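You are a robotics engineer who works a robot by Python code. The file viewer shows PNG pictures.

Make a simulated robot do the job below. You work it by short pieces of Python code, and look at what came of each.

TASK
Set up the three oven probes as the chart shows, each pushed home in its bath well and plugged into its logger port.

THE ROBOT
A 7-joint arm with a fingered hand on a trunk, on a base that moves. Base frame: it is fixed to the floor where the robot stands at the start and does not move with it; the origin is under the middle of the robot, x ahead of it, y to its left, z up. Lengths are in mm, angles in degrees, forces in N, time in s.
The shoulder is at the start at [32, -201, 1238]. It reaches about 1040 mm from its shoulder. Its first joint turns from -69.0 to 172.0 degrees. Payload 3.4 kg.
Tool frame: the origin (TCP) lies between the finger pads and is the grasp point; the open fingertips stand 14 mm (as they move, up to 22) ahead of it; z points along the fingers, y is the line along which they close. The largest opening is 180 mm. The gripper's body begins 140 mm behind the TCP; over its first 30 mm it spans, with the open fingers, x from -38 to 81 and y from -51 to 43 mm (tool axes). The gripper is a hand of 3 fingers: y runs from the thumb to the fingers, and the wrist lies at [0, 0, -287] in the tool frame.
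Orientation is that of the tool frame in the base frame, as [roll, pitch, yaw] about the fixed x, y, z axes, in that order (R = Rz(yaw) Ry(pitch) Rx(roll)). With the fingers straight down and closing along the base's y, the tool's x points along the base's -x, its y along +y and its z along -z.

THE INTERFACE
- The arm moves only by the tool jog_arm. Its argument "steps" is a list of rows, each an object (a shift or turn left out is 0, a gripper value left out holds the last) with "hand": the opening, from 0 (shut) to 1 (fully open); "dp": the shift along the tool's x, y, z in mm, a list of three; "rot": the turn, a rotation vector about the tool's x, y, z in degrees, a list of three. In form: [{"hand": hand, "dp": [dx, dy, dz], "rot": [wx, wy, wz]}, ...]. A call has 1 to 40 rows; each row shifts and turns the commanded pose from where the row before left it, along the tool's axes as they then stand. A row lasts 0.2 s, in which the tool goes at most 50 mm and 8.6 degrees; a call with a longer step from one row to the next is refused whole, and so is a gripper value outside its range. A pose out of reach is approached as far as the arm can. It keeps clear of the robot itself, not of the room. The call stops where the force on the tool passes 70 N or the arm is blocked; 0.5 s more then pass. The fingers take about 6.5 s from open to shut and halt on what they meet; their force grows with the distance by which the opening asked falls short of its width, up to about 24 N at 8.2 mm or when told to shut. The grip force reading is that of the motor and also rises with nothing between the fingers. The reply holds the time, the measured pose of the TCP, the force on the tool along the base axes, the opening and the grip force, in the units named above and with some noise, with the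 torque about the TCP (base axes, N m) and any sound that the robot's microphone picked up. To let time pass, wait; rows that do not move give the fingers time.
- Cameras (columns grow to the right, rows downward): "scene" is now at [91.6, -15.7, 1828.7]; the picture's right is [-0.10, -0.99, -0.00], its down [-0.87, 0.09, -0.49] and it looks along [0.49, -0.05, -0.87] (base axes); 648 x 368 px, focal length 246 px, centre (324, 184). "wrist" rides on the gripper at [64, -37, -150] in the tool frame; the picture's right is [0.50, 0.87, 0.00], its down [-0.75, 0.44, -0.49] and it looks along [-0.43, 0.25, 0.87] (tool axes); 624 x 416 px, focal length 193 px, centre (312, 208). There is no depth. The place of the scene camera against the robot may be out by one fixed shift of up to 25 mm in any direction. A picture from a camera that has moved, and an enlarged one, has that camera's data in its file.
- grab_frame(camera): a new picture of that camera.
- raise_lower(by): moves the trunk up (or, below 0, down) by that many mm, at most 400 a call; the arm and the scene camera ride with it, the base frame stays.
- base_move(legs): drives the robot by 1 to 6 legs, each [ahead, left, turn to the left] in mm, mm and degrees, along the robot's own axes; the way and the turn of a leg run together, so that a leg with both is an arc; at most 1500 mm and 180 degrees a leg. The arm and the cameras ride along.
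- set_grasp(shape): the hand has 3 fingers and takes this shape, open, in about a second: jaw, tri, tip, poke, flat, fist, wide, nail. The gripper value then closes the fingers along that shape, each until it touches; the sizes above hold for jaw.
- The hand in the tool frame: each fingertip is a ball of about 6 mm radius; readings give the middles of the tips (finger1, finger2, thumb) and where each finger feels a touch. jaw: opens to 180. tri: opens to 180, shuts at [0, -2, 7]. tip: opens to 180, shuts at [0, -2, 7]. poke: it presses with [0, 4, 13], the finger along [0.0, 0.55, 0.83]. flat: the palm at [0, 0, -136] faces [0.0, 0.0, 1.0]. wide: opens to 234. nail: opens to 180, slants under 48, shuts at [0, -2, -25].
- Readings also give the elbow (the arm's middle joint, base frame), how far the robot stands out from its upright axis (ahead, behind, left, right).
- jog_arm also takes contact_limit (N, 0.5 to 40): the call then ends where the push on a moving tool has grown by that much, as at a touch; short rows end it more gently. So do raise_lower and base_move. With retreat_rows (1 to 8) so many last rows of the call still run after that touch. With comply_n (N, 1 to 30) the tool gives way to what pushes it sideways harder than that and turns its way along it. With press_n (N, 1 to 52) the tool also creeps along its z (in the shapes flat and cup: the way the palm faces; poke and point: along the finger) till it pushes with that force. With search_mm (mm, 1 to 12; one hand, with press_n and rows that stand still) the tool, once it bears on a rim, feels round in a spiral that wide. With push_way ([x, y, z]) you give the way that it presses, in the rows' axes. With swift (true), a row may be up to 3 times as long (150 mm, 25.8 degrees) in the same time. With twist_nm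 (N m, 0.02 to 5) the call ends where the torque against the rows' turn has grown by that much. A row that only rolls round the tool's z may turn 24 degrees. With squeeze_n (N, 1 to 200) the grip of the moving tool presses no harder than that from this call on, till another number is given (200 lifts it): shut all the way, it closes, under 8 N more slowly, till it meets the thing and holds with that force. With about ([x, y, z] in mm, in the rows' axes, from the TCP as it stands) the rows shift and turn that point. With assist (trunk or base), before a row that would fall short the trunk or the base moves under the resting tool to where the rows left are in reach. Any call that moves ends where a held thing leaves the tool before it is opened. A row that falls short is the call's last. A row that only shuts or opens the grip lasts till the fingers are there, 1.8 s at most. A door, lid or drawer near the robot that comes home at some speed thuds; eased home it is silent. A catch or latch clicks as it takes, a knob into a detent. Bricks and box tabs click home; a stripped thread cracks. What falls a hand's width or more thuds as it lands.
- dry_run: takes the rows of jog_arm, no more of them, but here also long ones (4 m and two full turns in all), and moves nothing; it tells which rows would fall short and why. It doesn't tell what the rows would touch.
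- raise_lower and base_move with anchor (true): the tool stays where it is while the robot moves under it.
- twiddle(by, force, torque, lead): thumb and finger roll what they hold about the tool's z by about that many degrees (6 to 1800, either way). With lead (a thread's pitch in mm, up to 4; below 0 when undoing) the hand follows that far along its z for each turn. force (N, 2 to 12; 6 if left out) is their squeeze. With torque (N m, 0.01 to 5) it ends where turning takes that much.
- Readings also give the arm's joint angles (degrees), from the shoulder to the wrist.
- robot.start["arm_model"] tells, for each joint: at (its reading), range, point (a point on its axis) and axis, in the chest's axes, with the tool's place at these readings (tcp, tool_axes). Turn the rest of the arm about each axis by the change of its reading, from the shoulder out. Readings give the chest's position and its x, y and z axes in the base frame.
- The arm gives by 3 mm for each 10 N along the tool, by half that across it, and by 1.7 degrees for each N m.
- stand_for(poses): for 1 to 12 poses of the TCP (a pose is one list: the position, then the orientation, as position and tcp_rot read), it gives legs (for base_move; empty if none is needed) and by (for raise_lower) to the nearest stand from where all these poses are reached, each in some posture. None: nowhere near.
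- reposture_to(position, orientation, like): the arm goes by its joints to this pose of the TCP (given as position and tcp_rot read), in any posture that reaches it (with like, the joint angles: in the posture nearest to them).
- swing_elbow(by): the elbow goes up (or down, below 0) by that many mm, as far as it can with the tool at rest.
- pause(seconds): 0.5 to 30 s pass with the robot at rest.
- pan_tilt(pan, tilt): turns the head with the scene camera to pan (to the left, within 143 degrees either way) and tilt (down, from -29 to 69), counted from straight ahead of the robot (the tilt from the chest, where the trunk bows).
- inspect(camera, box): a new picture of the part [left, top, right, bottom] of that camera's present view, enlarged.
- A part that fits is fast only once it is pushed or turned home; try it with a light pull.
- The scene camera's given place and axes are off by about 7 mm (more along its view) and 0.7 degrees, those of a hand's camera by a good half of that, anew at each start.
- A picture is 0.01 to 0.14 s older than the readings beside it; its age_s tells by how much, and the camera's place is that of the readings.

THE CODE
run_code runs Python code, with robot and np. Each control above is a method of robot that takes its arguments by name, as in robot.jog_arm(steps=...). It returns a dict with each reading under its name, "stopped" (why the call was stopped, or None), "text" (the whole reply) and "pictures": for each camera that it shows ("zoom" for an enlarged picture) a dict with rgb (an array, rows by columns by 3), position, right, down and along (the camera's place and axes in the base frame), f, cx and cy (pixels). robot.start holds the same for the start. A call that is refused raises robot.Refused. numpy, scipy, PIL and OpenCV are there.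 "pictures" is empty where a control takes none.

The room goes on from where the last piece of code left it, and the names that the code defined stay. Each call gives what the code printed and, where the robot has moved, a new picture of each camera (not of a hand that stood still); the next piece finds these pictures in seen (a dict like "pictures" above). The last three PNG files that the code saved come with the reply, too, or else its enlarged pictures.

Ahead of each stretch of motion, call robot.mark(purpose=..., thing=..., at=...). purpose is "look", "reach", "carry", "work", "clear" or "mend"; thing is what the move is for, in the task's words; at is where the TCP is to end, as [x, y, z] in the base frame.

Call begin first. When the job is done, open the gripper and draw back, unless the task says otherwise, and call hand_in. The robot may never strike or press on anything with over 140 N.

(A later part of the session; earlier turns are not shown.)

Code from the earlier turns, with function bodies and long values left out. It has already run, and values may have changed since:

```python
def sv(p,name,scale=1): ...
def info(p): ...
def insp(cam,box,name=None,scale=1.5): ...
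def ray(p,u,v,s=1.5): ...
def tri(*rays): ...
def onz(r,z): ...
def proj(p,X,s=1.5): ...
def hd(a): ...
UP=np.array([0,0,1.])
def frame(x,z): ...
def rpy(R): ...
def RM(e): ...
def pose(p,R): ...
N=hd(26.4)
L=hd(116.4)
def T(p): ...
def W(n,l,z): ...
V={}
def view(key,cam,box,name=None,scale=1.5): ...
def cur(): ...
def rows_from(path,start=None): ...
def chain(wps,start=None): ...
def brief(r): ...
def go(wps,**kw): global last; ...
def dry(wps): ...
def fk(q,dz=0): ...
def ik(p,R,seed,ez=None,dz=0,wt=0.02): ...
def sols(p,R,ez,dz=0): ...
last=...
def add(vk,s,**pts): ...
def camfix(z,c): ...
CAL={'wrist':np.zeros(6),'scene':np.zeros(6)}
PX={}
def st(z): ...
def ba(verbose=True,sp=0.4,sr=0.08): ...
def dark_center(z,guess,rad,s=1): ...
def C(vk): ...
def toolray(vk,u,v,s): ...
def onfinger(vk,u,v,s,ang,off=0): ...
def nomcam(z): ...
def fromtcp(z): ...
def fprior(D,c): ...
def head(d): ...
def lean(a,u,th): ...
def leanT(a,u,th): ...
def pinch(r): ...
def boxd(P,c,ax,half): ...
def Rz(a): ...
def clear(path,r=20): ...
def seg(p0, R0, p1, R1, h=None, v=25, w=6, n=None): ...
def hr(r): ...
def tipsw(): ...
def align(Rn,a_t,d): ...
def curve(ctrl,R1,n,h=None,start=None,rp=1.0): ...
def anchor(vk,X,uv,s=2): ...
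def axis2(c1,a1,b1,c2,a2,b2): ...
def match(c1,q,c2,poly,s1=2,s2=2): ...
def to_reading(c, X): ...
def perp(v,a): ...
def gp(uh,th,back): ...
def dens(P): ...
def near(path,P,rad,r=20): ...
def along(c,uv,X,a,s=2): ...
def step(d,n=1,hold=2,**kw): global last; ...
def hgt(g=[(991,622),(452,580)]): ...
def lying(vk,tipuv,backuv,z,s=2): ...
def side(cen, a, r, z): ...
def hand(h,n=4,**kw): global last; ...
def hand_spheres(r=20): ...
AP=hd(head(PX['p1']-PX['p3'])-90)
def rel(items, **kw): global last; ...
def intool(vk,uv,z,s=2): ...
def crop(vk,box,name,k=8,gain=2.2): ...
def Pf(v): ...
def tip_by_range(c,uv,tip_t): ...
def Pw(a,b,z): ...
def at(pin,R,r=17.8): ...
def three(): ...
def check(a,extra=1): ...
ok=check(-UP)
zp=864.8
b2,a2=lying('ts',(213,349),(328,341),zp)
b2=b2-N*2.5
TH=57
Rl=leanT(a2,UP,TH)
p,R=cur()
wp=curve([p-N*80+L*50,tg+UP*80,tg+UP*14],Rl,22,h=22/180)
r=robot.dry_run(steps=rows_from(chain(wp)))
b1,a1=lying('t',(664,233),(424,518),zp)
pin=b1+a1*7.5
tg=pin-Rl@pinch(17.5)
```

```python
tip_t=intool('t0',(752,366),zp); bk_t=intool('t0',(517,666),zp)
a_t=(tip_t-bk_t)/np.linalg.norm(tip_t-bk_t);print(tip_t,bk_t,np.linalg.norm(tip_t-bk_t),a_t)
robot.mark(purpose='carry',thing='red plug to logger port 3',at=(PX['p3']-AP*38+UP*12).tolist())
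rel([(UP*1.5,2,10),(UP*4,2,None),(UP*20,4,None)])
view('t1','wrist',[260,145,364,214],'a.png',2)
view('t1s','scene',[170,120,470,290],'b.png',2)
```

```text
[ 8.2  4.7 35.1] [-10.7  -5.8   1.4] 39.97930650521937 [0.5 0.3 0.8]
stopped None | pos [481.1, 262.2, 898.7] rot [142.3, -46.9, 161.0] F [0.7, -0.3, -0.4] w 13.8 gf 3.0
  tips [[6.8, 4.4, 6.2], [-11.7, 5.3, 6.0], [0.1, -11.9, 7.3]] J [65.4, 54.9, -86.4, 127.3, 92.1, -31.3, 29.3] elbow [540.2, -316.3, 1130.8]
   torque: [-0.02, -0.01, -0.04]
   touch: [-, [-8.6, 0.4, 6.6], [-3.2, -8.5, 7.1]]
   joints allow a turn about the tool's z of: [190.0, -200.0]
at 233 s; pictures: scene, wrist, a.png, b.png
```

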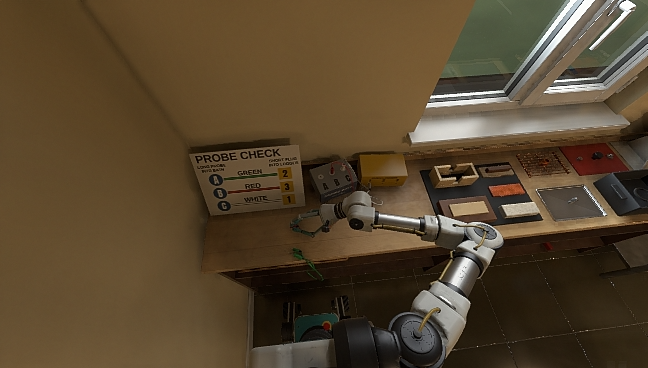

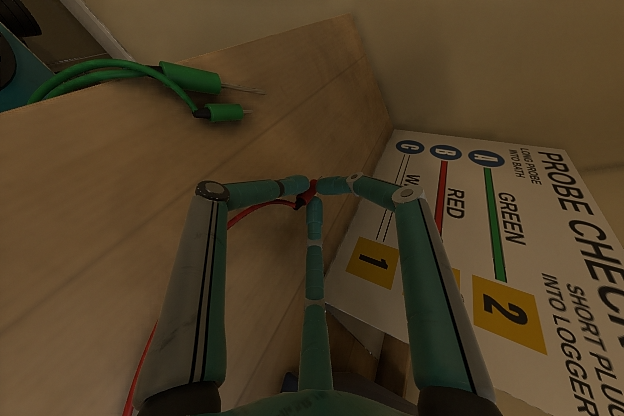

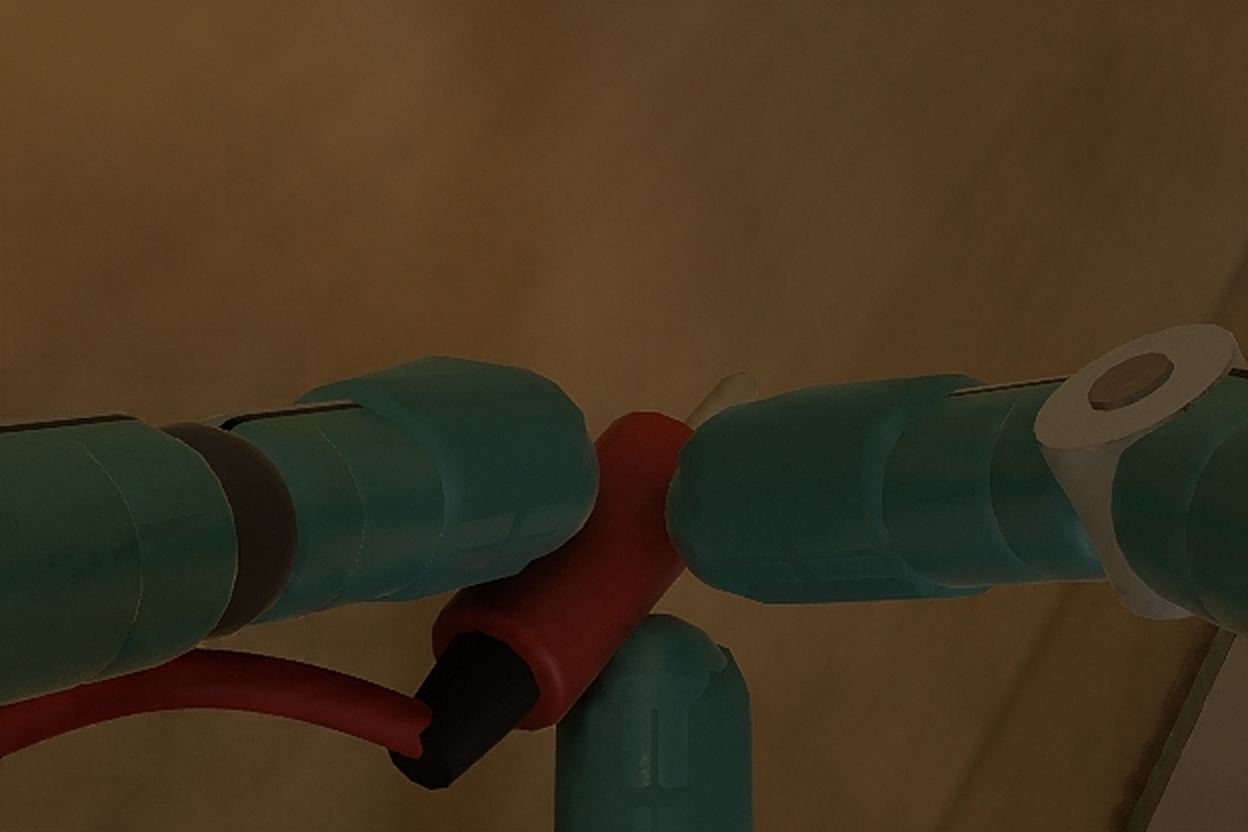

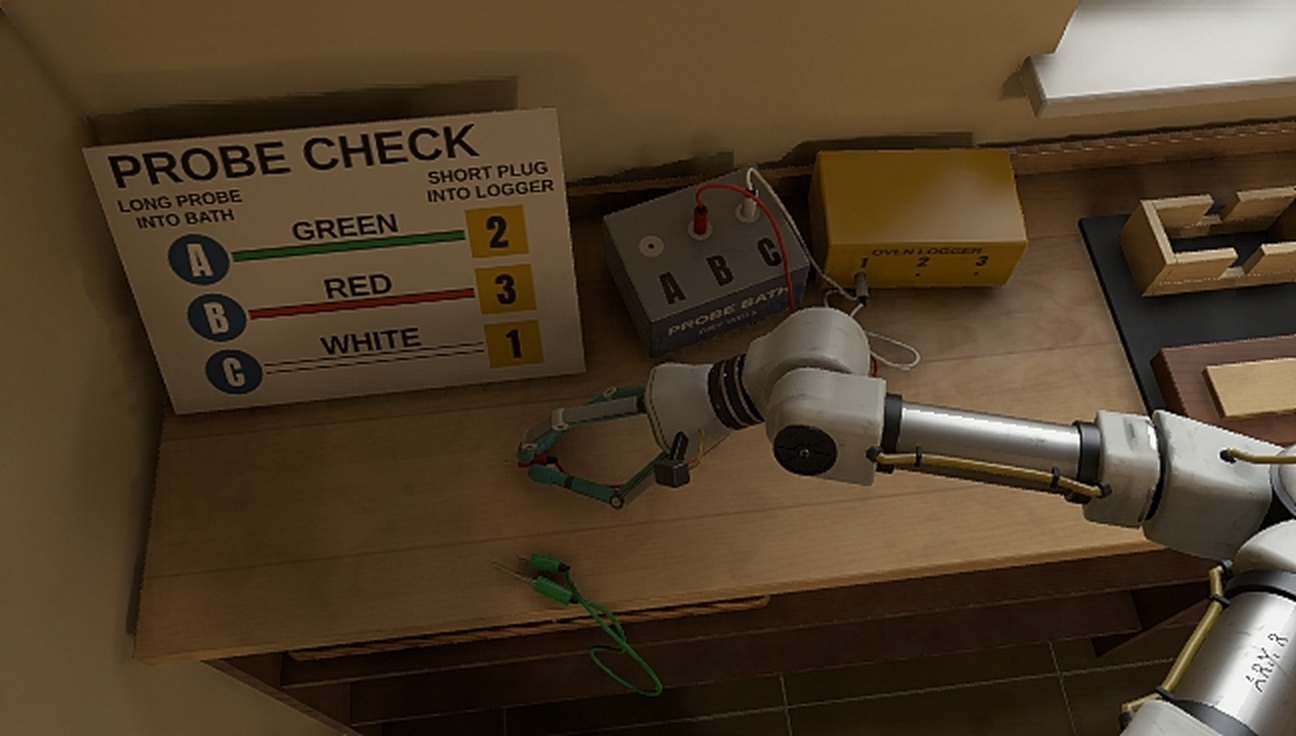

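```python
c=C('t1');ct=camfix(nomcam(c),CAL['wrist'])
tw=to_reading(c,tip_by_range(c,(740,378),tip_t));bw=to_reading(c,tip_by_range(c,(490,672),bk_t))
p,R=cur();print(R.T@(tw-p),R.T@(bw-p),T(tw),T(bw))
R1=align(R,a_t,AP);p1=PX['p3']-AP*7-R1@tip_t+Pw(0,-1,0)
print(T(p),T(p1),rpy(R1))
for rp in (0.9,1.1,1.4):
    wps=curve([W(560,-120,945),W(570,-420,950),p1+Pw(-45,0,8),p1],R1,30,rp=rp)
    print(rp,clear(chain(wps),r=14));dry(wps)
for w in wps[::3]: print(T(w['p']),round(head(w['R']@a_t)))
```

```text
[ 6.8  4.3 34.8] [-12.   -7.4   1.1] [549.   54.5 886.7] [546.8  14.3 886.3]
[547.5  20.9 898.7] [ 658.6 -432.7  900. ] [142.0513051247661, -46.89098852905643, 67.73321489252629]
0.9 {'table': (24.3, 29, 15), 'bath': (48.9, 1, 24), 'logger': (20.8, 29, 0), 'wall': (151.0, 29, 0), 'chart': (60.2, 0, 24)}
every row is in reach
fingertips at the last pose, as now bent (base frame): [[793.0, -90.0, 907.0], [790.0, -102.0, 895.0], [783.0, -82.0, 895.0]]
1.1 {'table': (24.3, 29, 15), 'bath': (46.0, 2, 24), 'logger': (20.8, 29, 0), 'wall': (151.0, 29, 0), 'chart': (58.4, 0, 24)}
every row is in reach
fingertips at the last pose, as now bent (base frame): [[793.0, -89.0, 907.0], [790.0, -102.0, 895.0], [783.0, -82.0, 894.0]]
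1.4 {'table': (24.3, 29, 15), 'bath': (42.9, 2, 24), 'logger': (20.8, 29, 0), 'wall': (151.0, 29, 0), 'chart': (57.2, 0, 24)}
every row is in reach
fingertips at the last pose, as now bent (base frame): [[793.0, -89.0, 907.0], [790.0, -102.0, 895.0], [783.0, -82.0, 894.0]]
[548.4  10.3 902. ] 115
[552.  -36.9 913.5] 112
[ 557.1 -105.9  924.5] 106
[ 564.2 -188.7  931.9] 98
[ 574.2 -271.7  933.8] 88
[ 587.3 -341.6  930.2] 75
[ 603.2 -390.2  922.6] 62
[ 620.5 -417.2  913.8] 48
[ 637.3 -428.5  906.3] 36
[ 651.5 -432.   901.6] 26
at 233 s; pictures: scene, wrist
```

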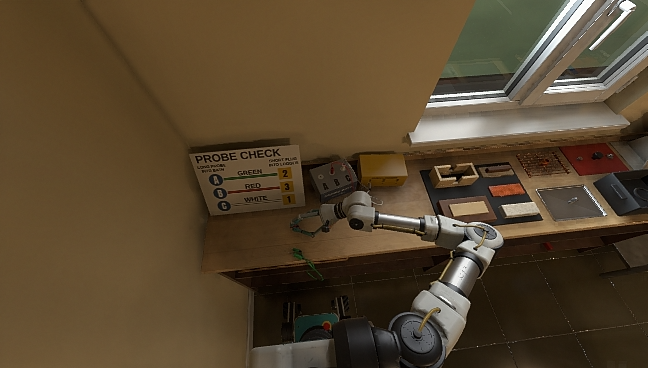

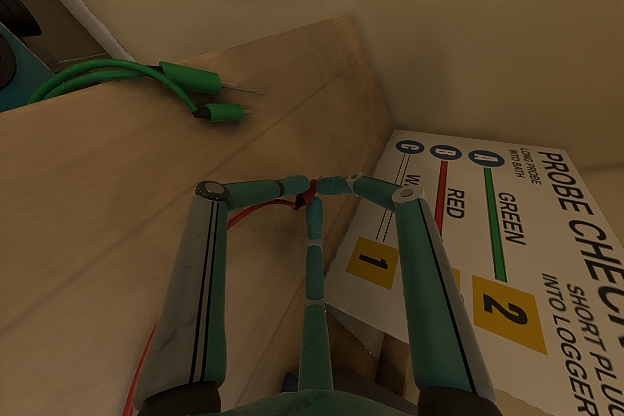

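```python
tip_t=R.T@(tw-p);bk_t=R.T@(bw-p);a_t=(tip_t-bk_t)/np.linalg.norm(tip_t-bk_t)
R1=align(R,a_t,AP);p1=PX['p3']-AP*7-R1@tip_t+Pw(0,-1,0)
wps=curve([W(560,-120,945),W(570,-420,950),p1+Pw(-45,0,8),p1],R1,30,rp=1.0)
go(wps)
view('t2','wrist',[270,145,374,214],'a.png',2)
view('t2s','scene',[325,170,433,231],'b.png',2)
```

```text
30 rows
stopped None | pos [785.9, -94.2, 903.0] rot [143.2, -47.1, 68.8] F [0.6, 0.2, 0.0] w 12.0 gf 2.8
  tips [[6.8, 4.4, 6.2], [-10.1, 5.7, 7.2], [0.4, -12.9, 7.3]] J [80.8, 88.4, -120.8, 124.7, -14.2, -39.6, 164.3] elbow [411.0, -472.7, 1216.6]
   torque: [-0.01, 0.02, 0.0]
   touch: [-, [-8.4, 0.7, 7.8], [-2.8, -9.1, 7.4]]
   joints allow a turn about the tool's z of: [0.0, -330.0]
at 239 s; pictures: scene, wrist, a.png, b.png
```

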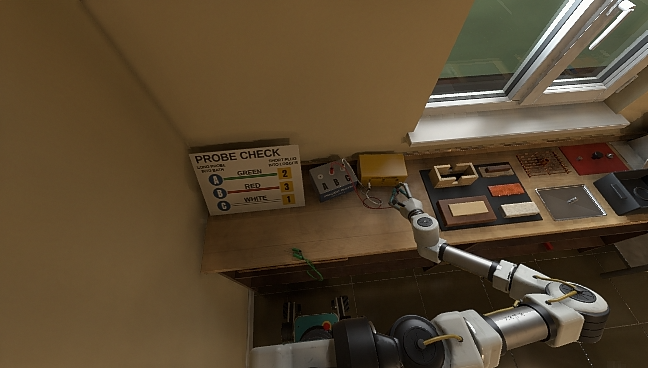

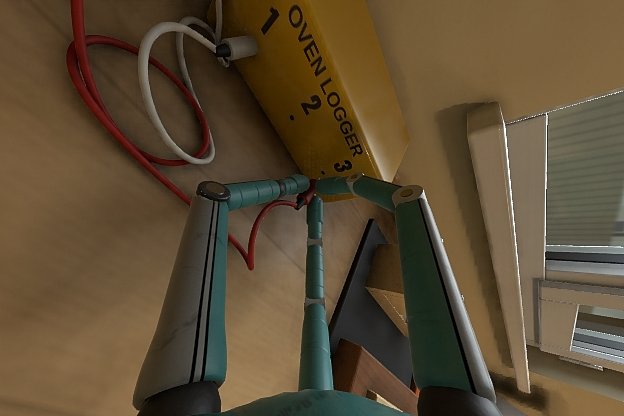

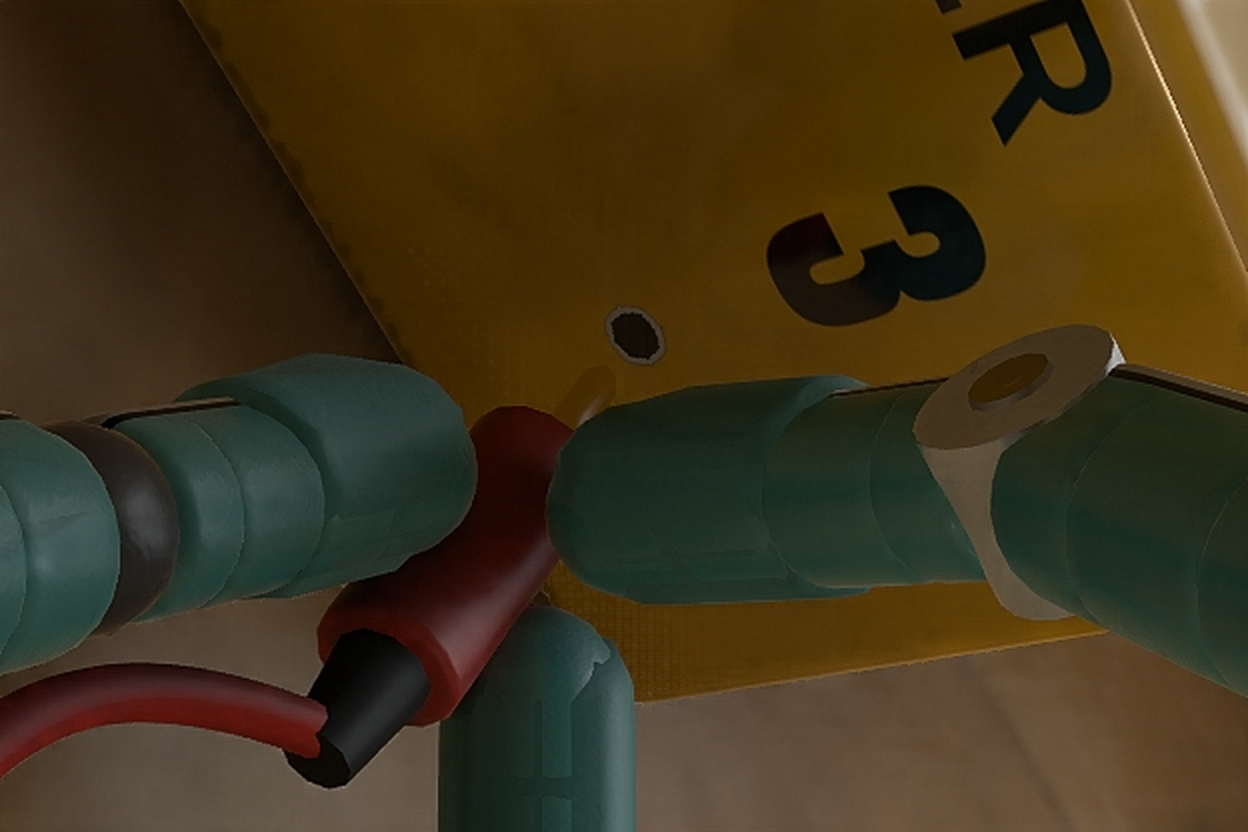

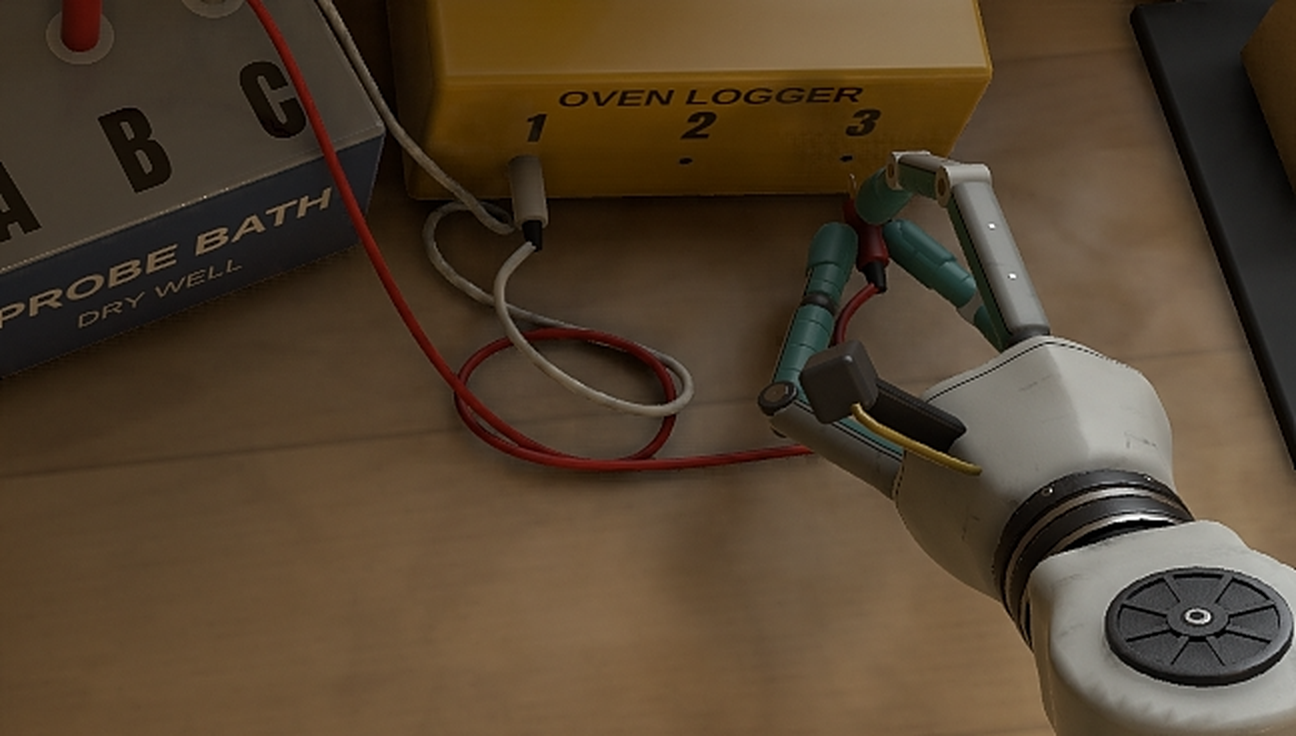

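```python
crop('t2',[540,280,700,440],'a.png',5,2.5);crop('t2s',[810,140,920,300],'b.png',6,2.2)
```

```text
at 239 s; pictures: a.png, b.png
```

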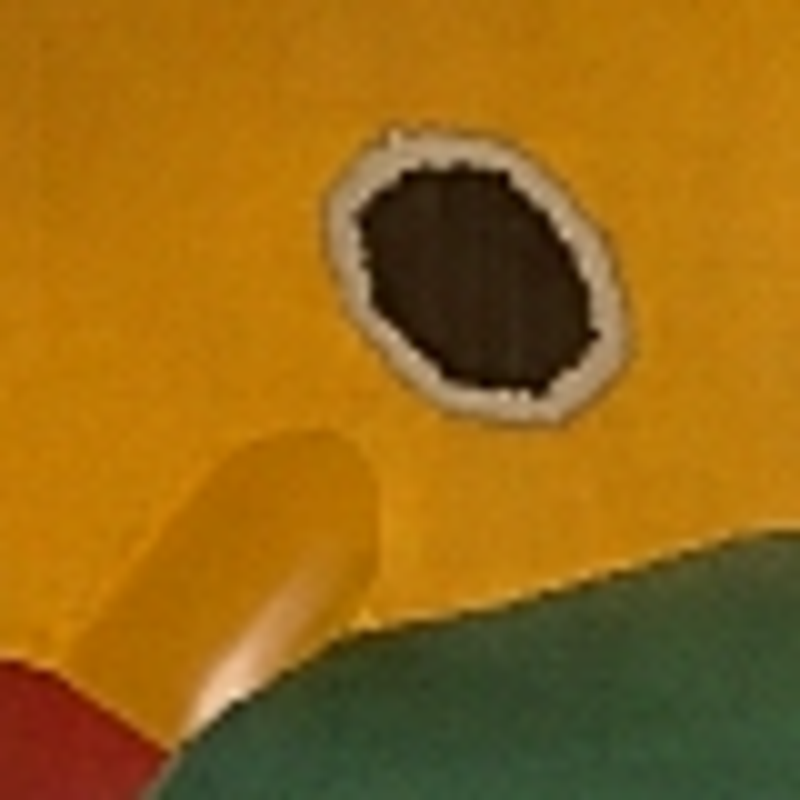

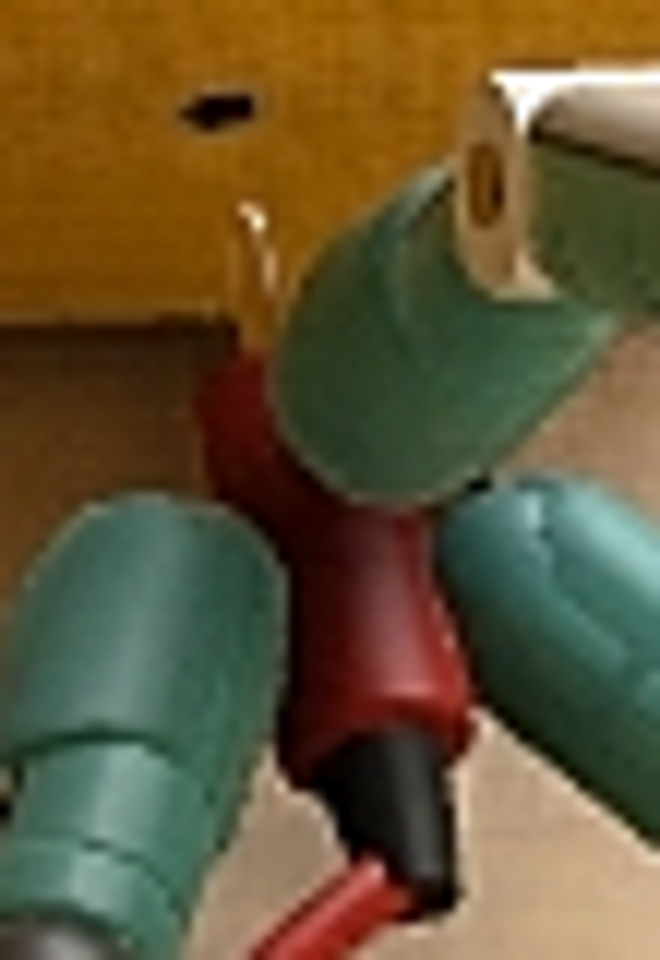

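```python
H=PX['p3'];cw=anchor('t2',H,(636,335.6));cs=anchor('t2s',H,(846.7,158.3))
tp,e=tri(ray(cw,607,371,2),ray(cs,851.3,173.8,2));print(Pf(tp-H),e)
bk,e=tri(ray(cw,386,672,2),ray(cs,873,264,2));print(Pf(bk-H),e,np.linalg.norm(tp-bk))
print('by range',Pf(tip_by_range(cw,(607,371),tip_t)-H),Pf(tip_by_range(cw,(386,672),bk_t)-H))
Hr=to_reading(cw,H);print(Pf(Hr-H));p,R=cur();print(Pf(p+R@tip_t-Hr),Pf(p+R@bk_t-Hr))
print(Pf(cw['position']-C('t2')['position']),Pf(cs['position']-C('t2s')['position']))
for t in tipsw(): print(Pf(t-Hr),proj(cs,t-Hr+H,2))
```

```text
[-7.7  0.4  2. ] [0.3, 0.3]
[-44.9  -2.1   0.8] [0.3, 0.3] 37.277095091767606
by range [-7.4  0.6  1.6] [-46.9  -1.3   3.1]
[ 2.7 -0.4 -0.6]
[-7.2 -0.4  2.3] [-47.5  -0.7   2.1]
[-0.9 -0.5 -0.8] [-2.4 -0.3 -1.3]
[-31.2  -1.3  17.9] [877.8 208. ]
[-37.7 -10.9   5.5] [898.  240.1]
[-38.3  10.4   5.6] [839.7 242.3]
at 239 s; pictures: none, as the robot has not moved
```

```python
step(Pw(6.7,-0.5,-1.7),n=3,hold=1,contact_limit=2.5)
view('t3','wrist',[270,145,374,214],'c.png',2)
view('t3s','scene',[325,170,433,231],'d.png',2)
crop('t3',[540,280,700,440],'a.png',5,2.5);crop('t3s',[810,140,920,300],'b.png',6,2.2)
```

```text
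[ 668.9 -434.6  902.7] F [-0.7, -0.3, -0.1] gf 3.2 w 12.0 None None
at 241 s; pictures: scene, wrist, d.png, a.png, b.png
```

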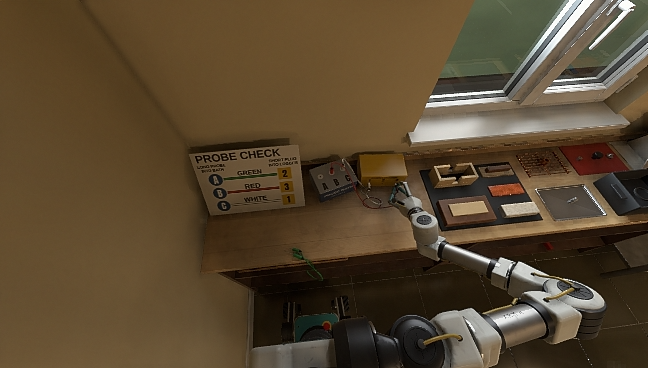

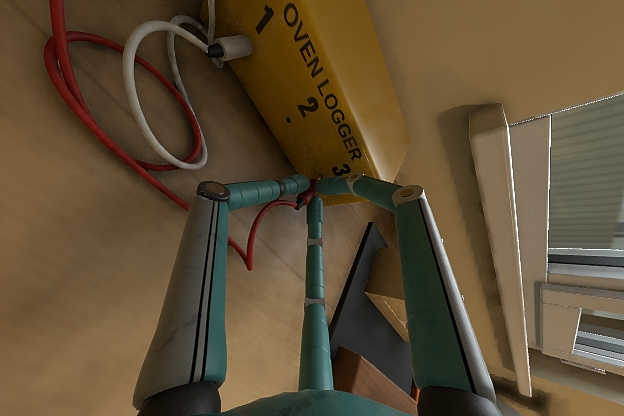

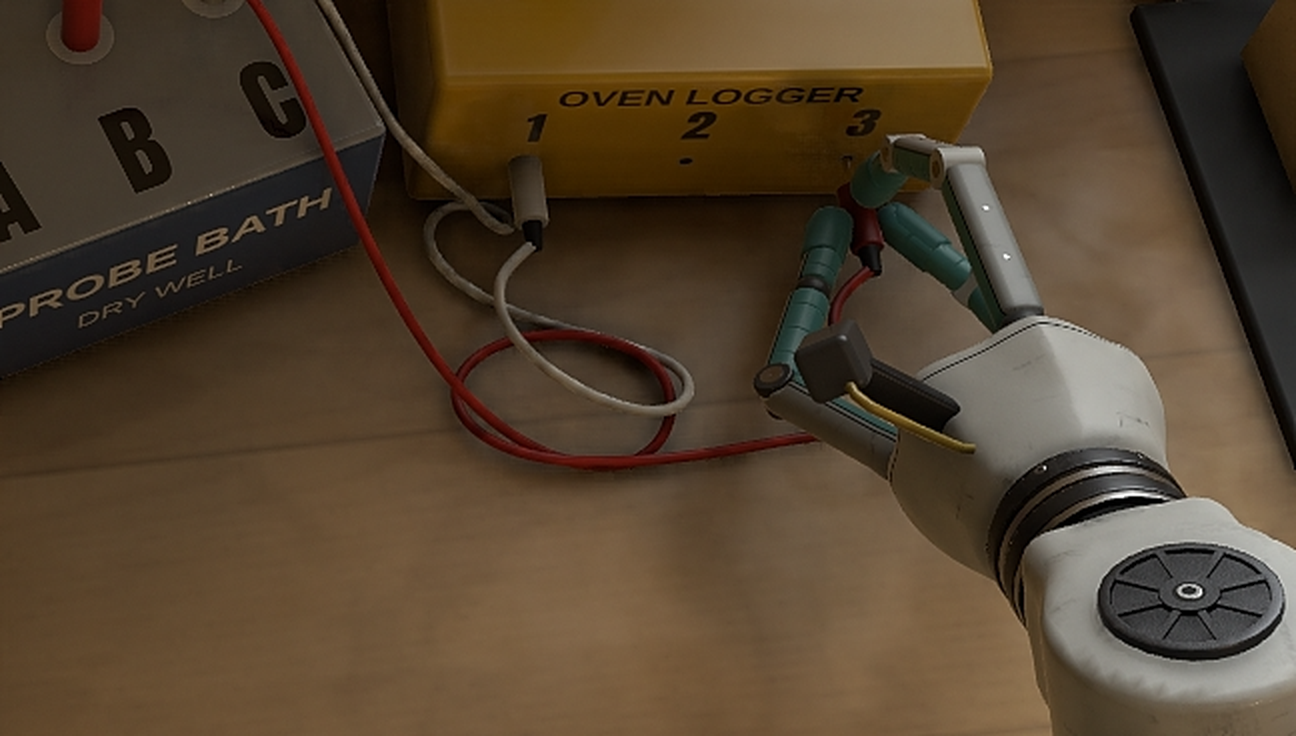

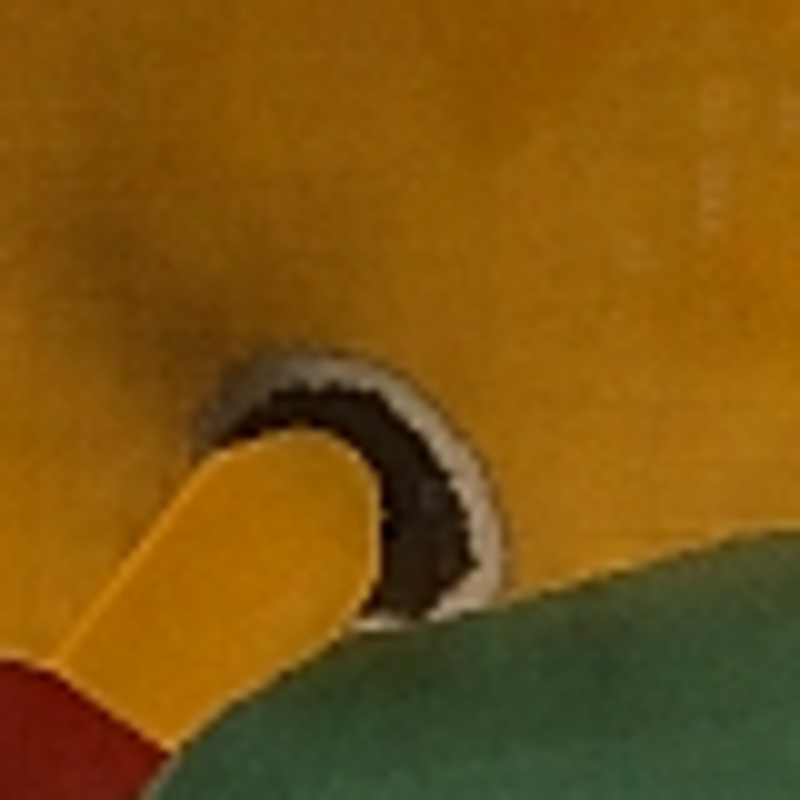

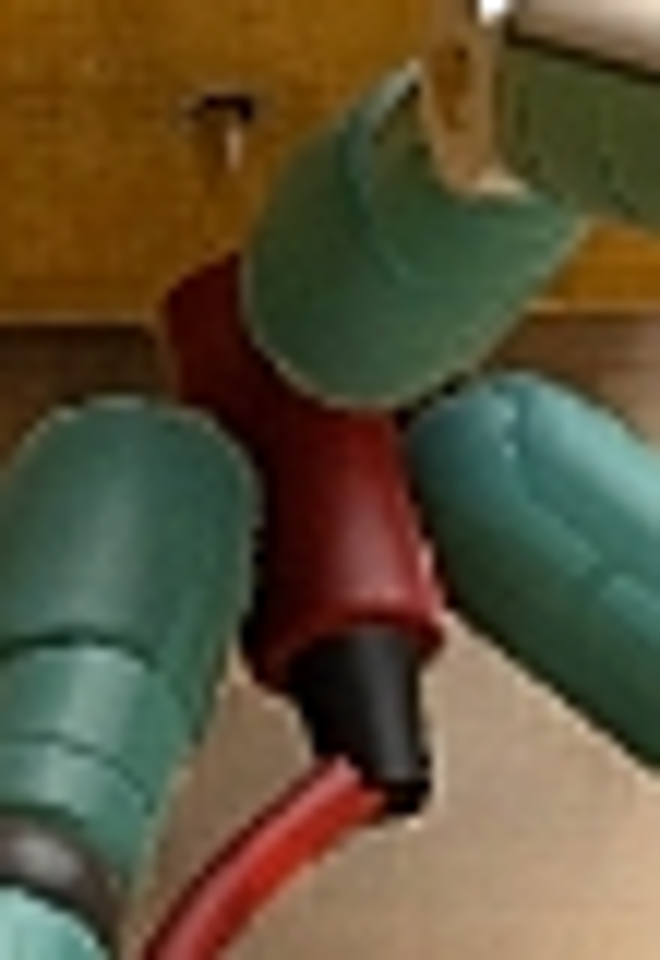

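```python
robot.mark(purpose='work',thing='red plug into logger port 3',at=(cur()[0]+AP*14).tolist())
p0=cur()[0]
step(Pw(8,-0.3,0.5),n=7,hold=2,contact_limit=2.5);brief(last);print(Pf(cur()[0]-p0))
view('t4','wrist',[270,145,374,214],'c.png',2)
view('t4s','scene',[325,170,433,231],'d.png',2)
crop('t4s',[810,120,920,280],'b.png',6,2.2)
```

```text
[ 673.9 -435.4  903. ] F [-0.8, -0.5, 1.1] gf 2.4 w 12.4 None stopped in row 7: the force on the tool changed by as much as was asked; the commanded pose now lies on the row's line, as far along as the tool got
stopped stopped in row 7: the force on the tool changed by as much as was asked; the commanded pose now lies on the row's line, as far along as the tool got | pos [797.2, -90.4, 903.0] rot [143.2, -47.1, 68.8] F [-0.8, -0.5, 1.1] w 12.4 gf 2.4
  tips [[6.8, 4.4, 6.2], [-10.3, 4.7, 6.8], [0.4, -12.9, 7.3]] J [80.8, 86.9, -120.0, 123.0, -13.0, -39.1, 164.0] elbow [420.1, -471.0, 1215.4]
   torque: [-0.01, -0.02, -0.01]
   touch: [-, [-9.2, 1.2, 7.1], [-2.4, -9.3, 7.0]]
   joints allow a turn about the tool's z of: [0.0, -340.0]
   stopped in row 7: the force on the tool changed by as much as was asked; the commanded pose now lies on the row's line, as far along as the tool got
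[ 5.  -0.4  0.3]
at 243 s; pictures: scene, wrist, c.png, d.png, b.png
```

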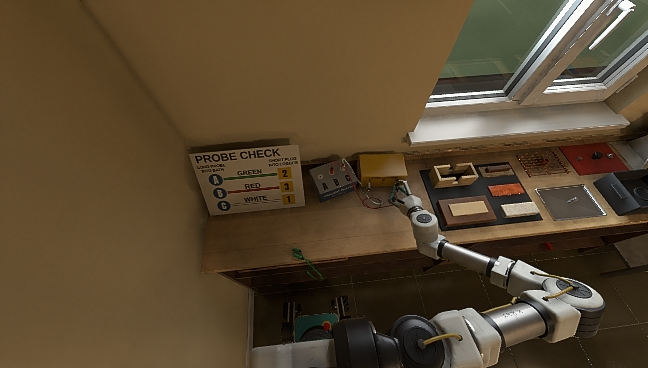

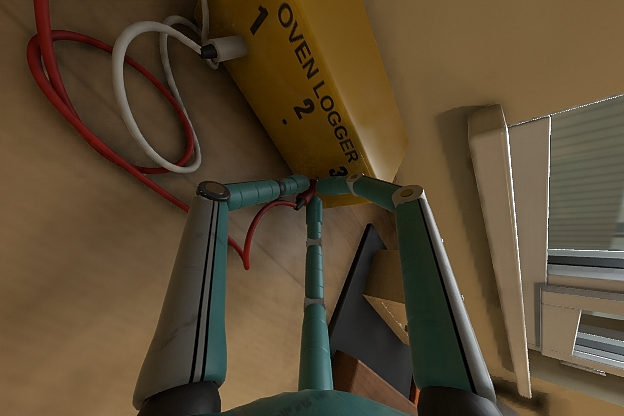

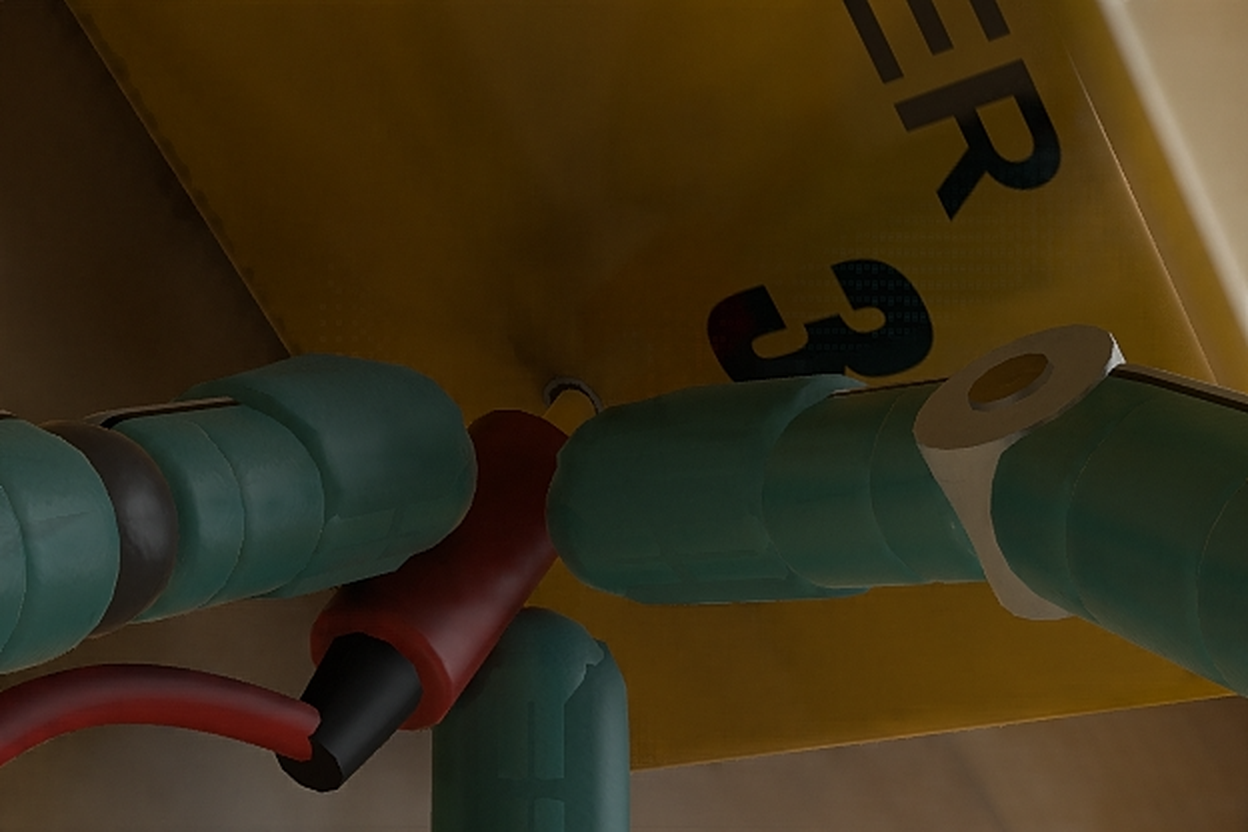

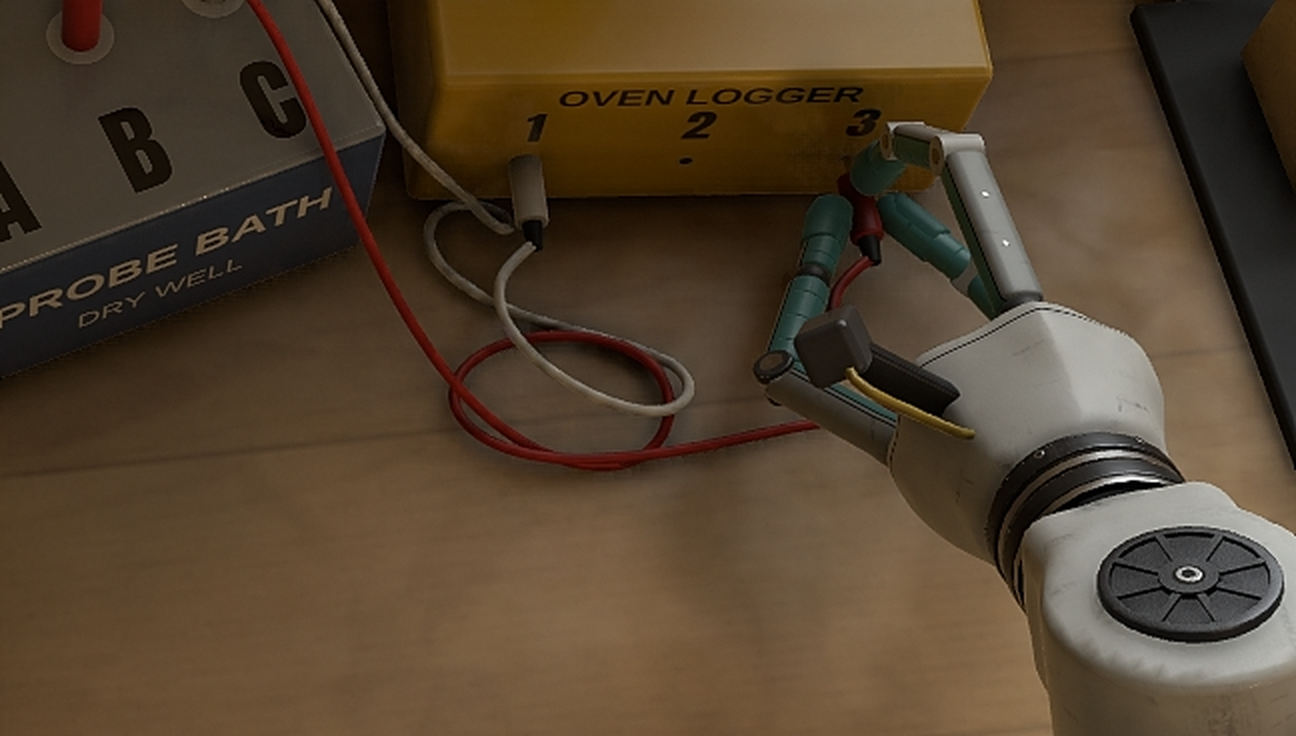

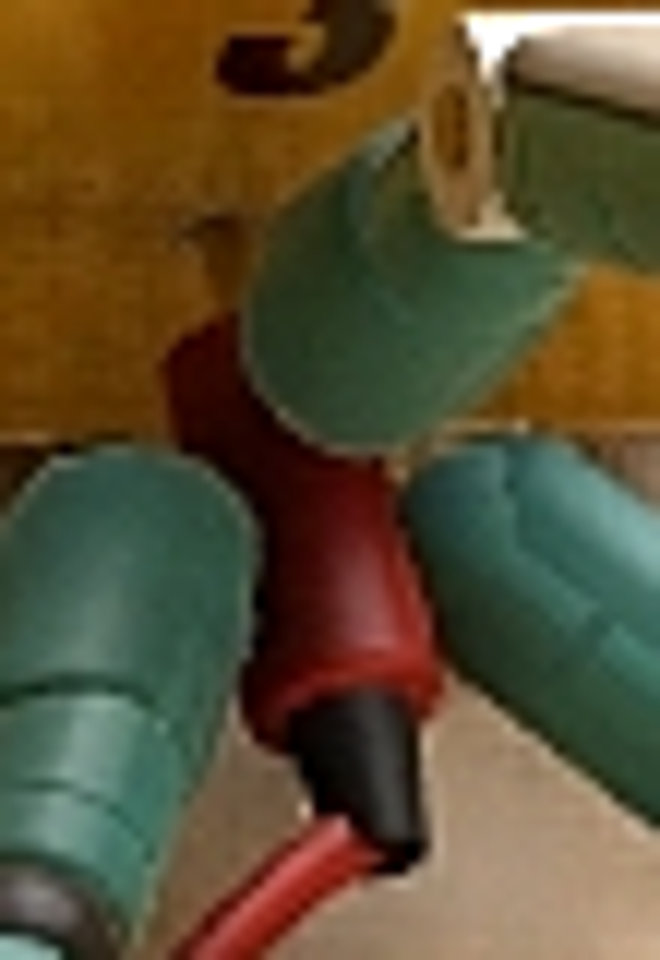

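```python
for i in range(3):
    F=-step(Pw(1.2,0,0.1),n=1,hold=3)@AP
    if F>2.0: break
brief(last);print(Pf(cur()[0]-p0))
view('t5','wrist',[270,145,374,214],'c.png',2)
view('t5s','scene',[325,170,433,231],'d.png',2)
crop('t5s',[810,120,920,280],'b.png',6,2.2)
```

```text
[ 674.4 -435.6  903.3] F [-1.29, -0.44, 0.17] gf 2.5 w 12.4 None None
[ 675.3 -435.2  904. ] F [-2.39, -1.16, 0.21] gf 2.8 w 13.9 None None
stopped None | pos [798.4, -89.5, 904.0] rot [143.2, -46.9, 68.8] F [-2.4, -1.0, 0.6] w 13.9 gf 2.8
  tips [[6.8, 4.4, 6.2], [-9.7, 5.1, 5.5], [0.4, -12.9, 7.3]] J [80.9, 86.8, -119.8, 122.9, -12.6, -38.9, 163.7] elbow [423.7, -467.0, 1216.5]
   mean force: [-2.39, -1.16, 0.21]
   torque: [0.01, 0.0, -0.02]
   touch: [-, [-8.2, 1.1, 7.5], [-2.7, -8.7, 7.9]]
   joints allow a turn about the tool's z of: [10.0, -340.0]
[ 6.4 -0.   1.3]
at 245 s; pictures: scene, wrist, c.png, d.png, b.png
```

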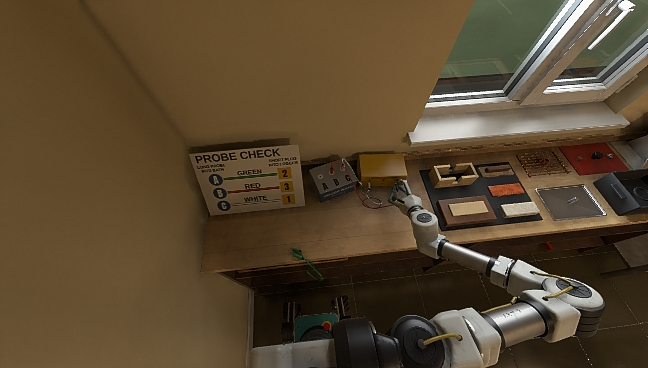

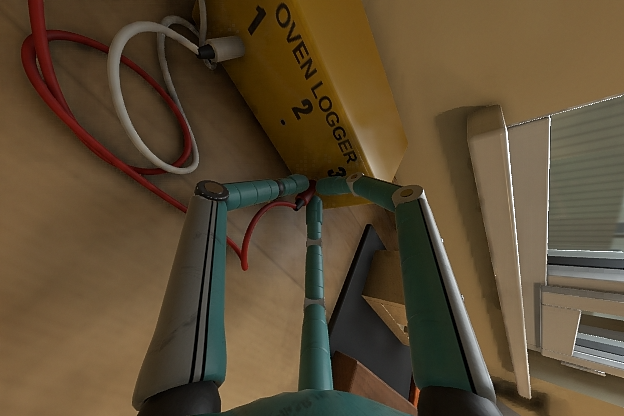

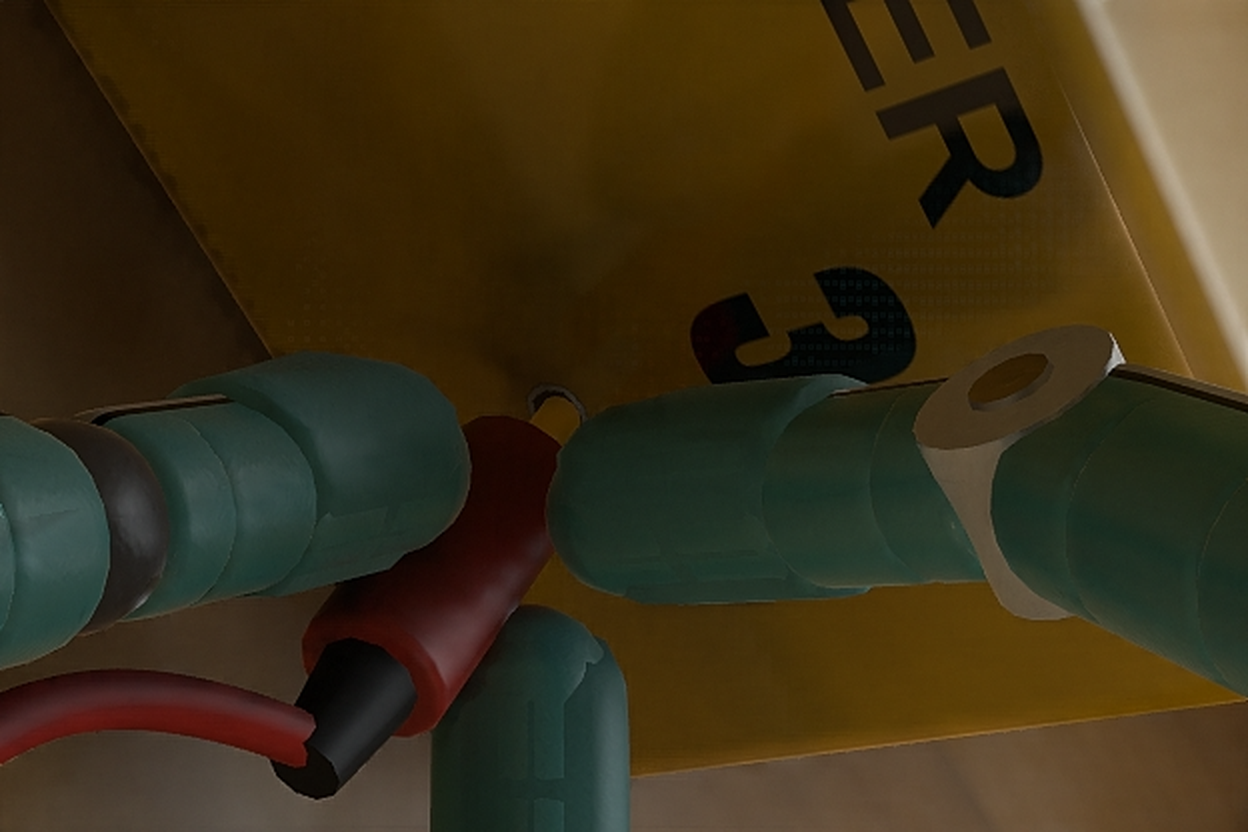

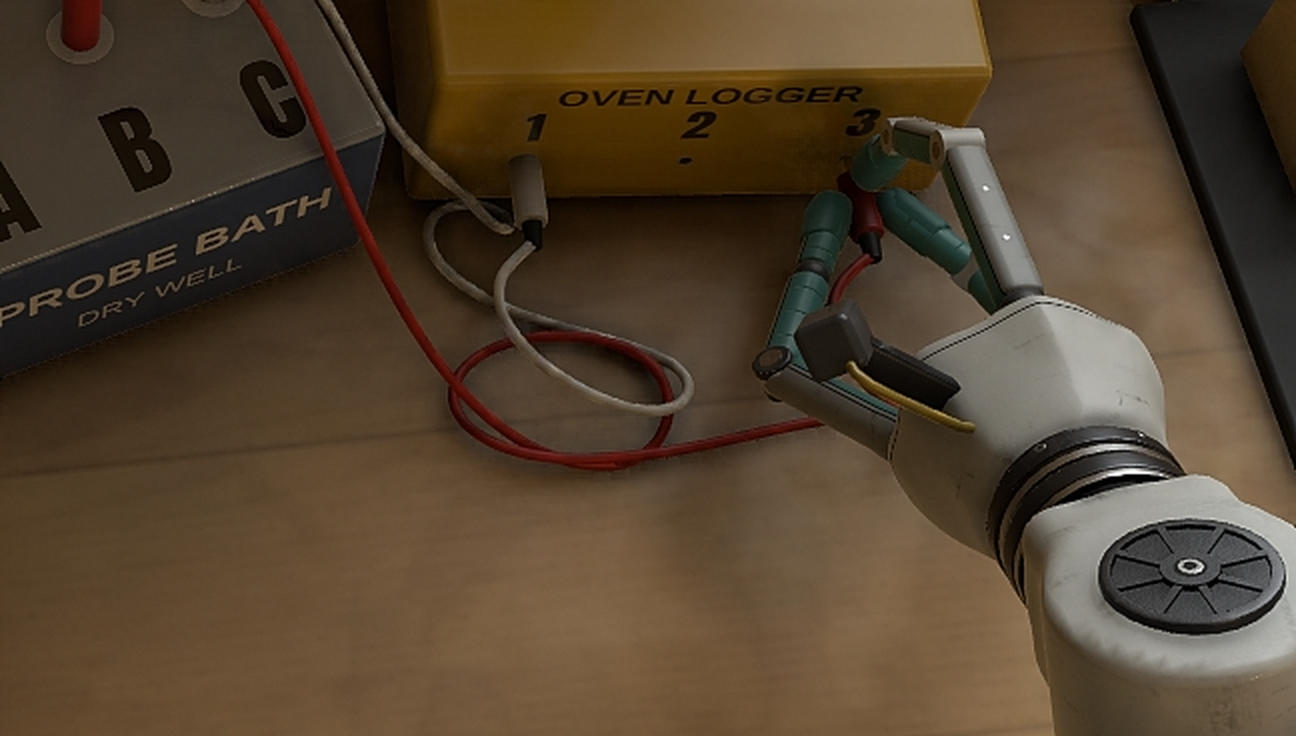

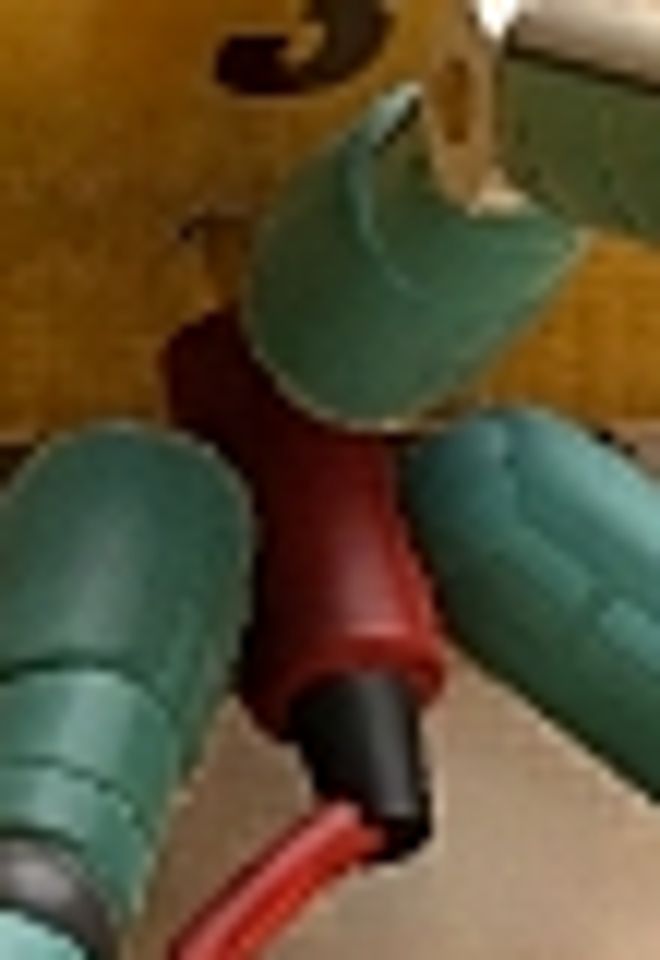

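```python
for k,v in V.items():
    if abs(T(v['tcp'])[1]+316)<15 and T(v['tcp'])[0]>640: print(k,v['cam'],T(v['tcp']),np.round(rpy(v['R']),1),np.shape(v['rgb']))
cs=anchor('t5s',H,(846.7,158.3));print(along(cs,(867,234),H,AP))
cs1=anchor('t5s',PX['p1'],(524,164));print(along(cs1,(531,219),PX['p1'],AP))
```

```text
Traceback (most recent call last):
  File "code99", line 2, in <module>
    if abs(T(v['tcp'])[1]+316)<15 and T(v['tcp'])[0]>640: print(k,v['cam'],T(v['tcp']),np.round(rpy(v['R']),1),np.shape(v['rgb']))
             ~^^^^^^^
KeyError: 'tcp'
at 245 s; pictures: none, as the robot has not moved
```

```python
for k,v in V.items():
    if 'tcp' in v and abs(T(v['tcp'])[1]+316)<15 and T(v['tcp'])[0]>640: print(k,v['cam'],T(v['tcp']),np.round(rpy(v['R']),1),np.shape(v['rgb']))
cs=anchor('t5s',H,(846.7,158.3));print(along(cs,(867,234),H,AP))
cs1=anchor('t5s',PX['p1'],(524,164));print(along(cs1,(531,219),PX['p1'],AP))
```

```text
(np.float64(-32.4), array([-0.2, -1.8,  0.7]))
(np.float64(-23.3), array([ 0. ,  0.1, -0. ]))
at 245 s; pictures: none, as the robot has not moved
```

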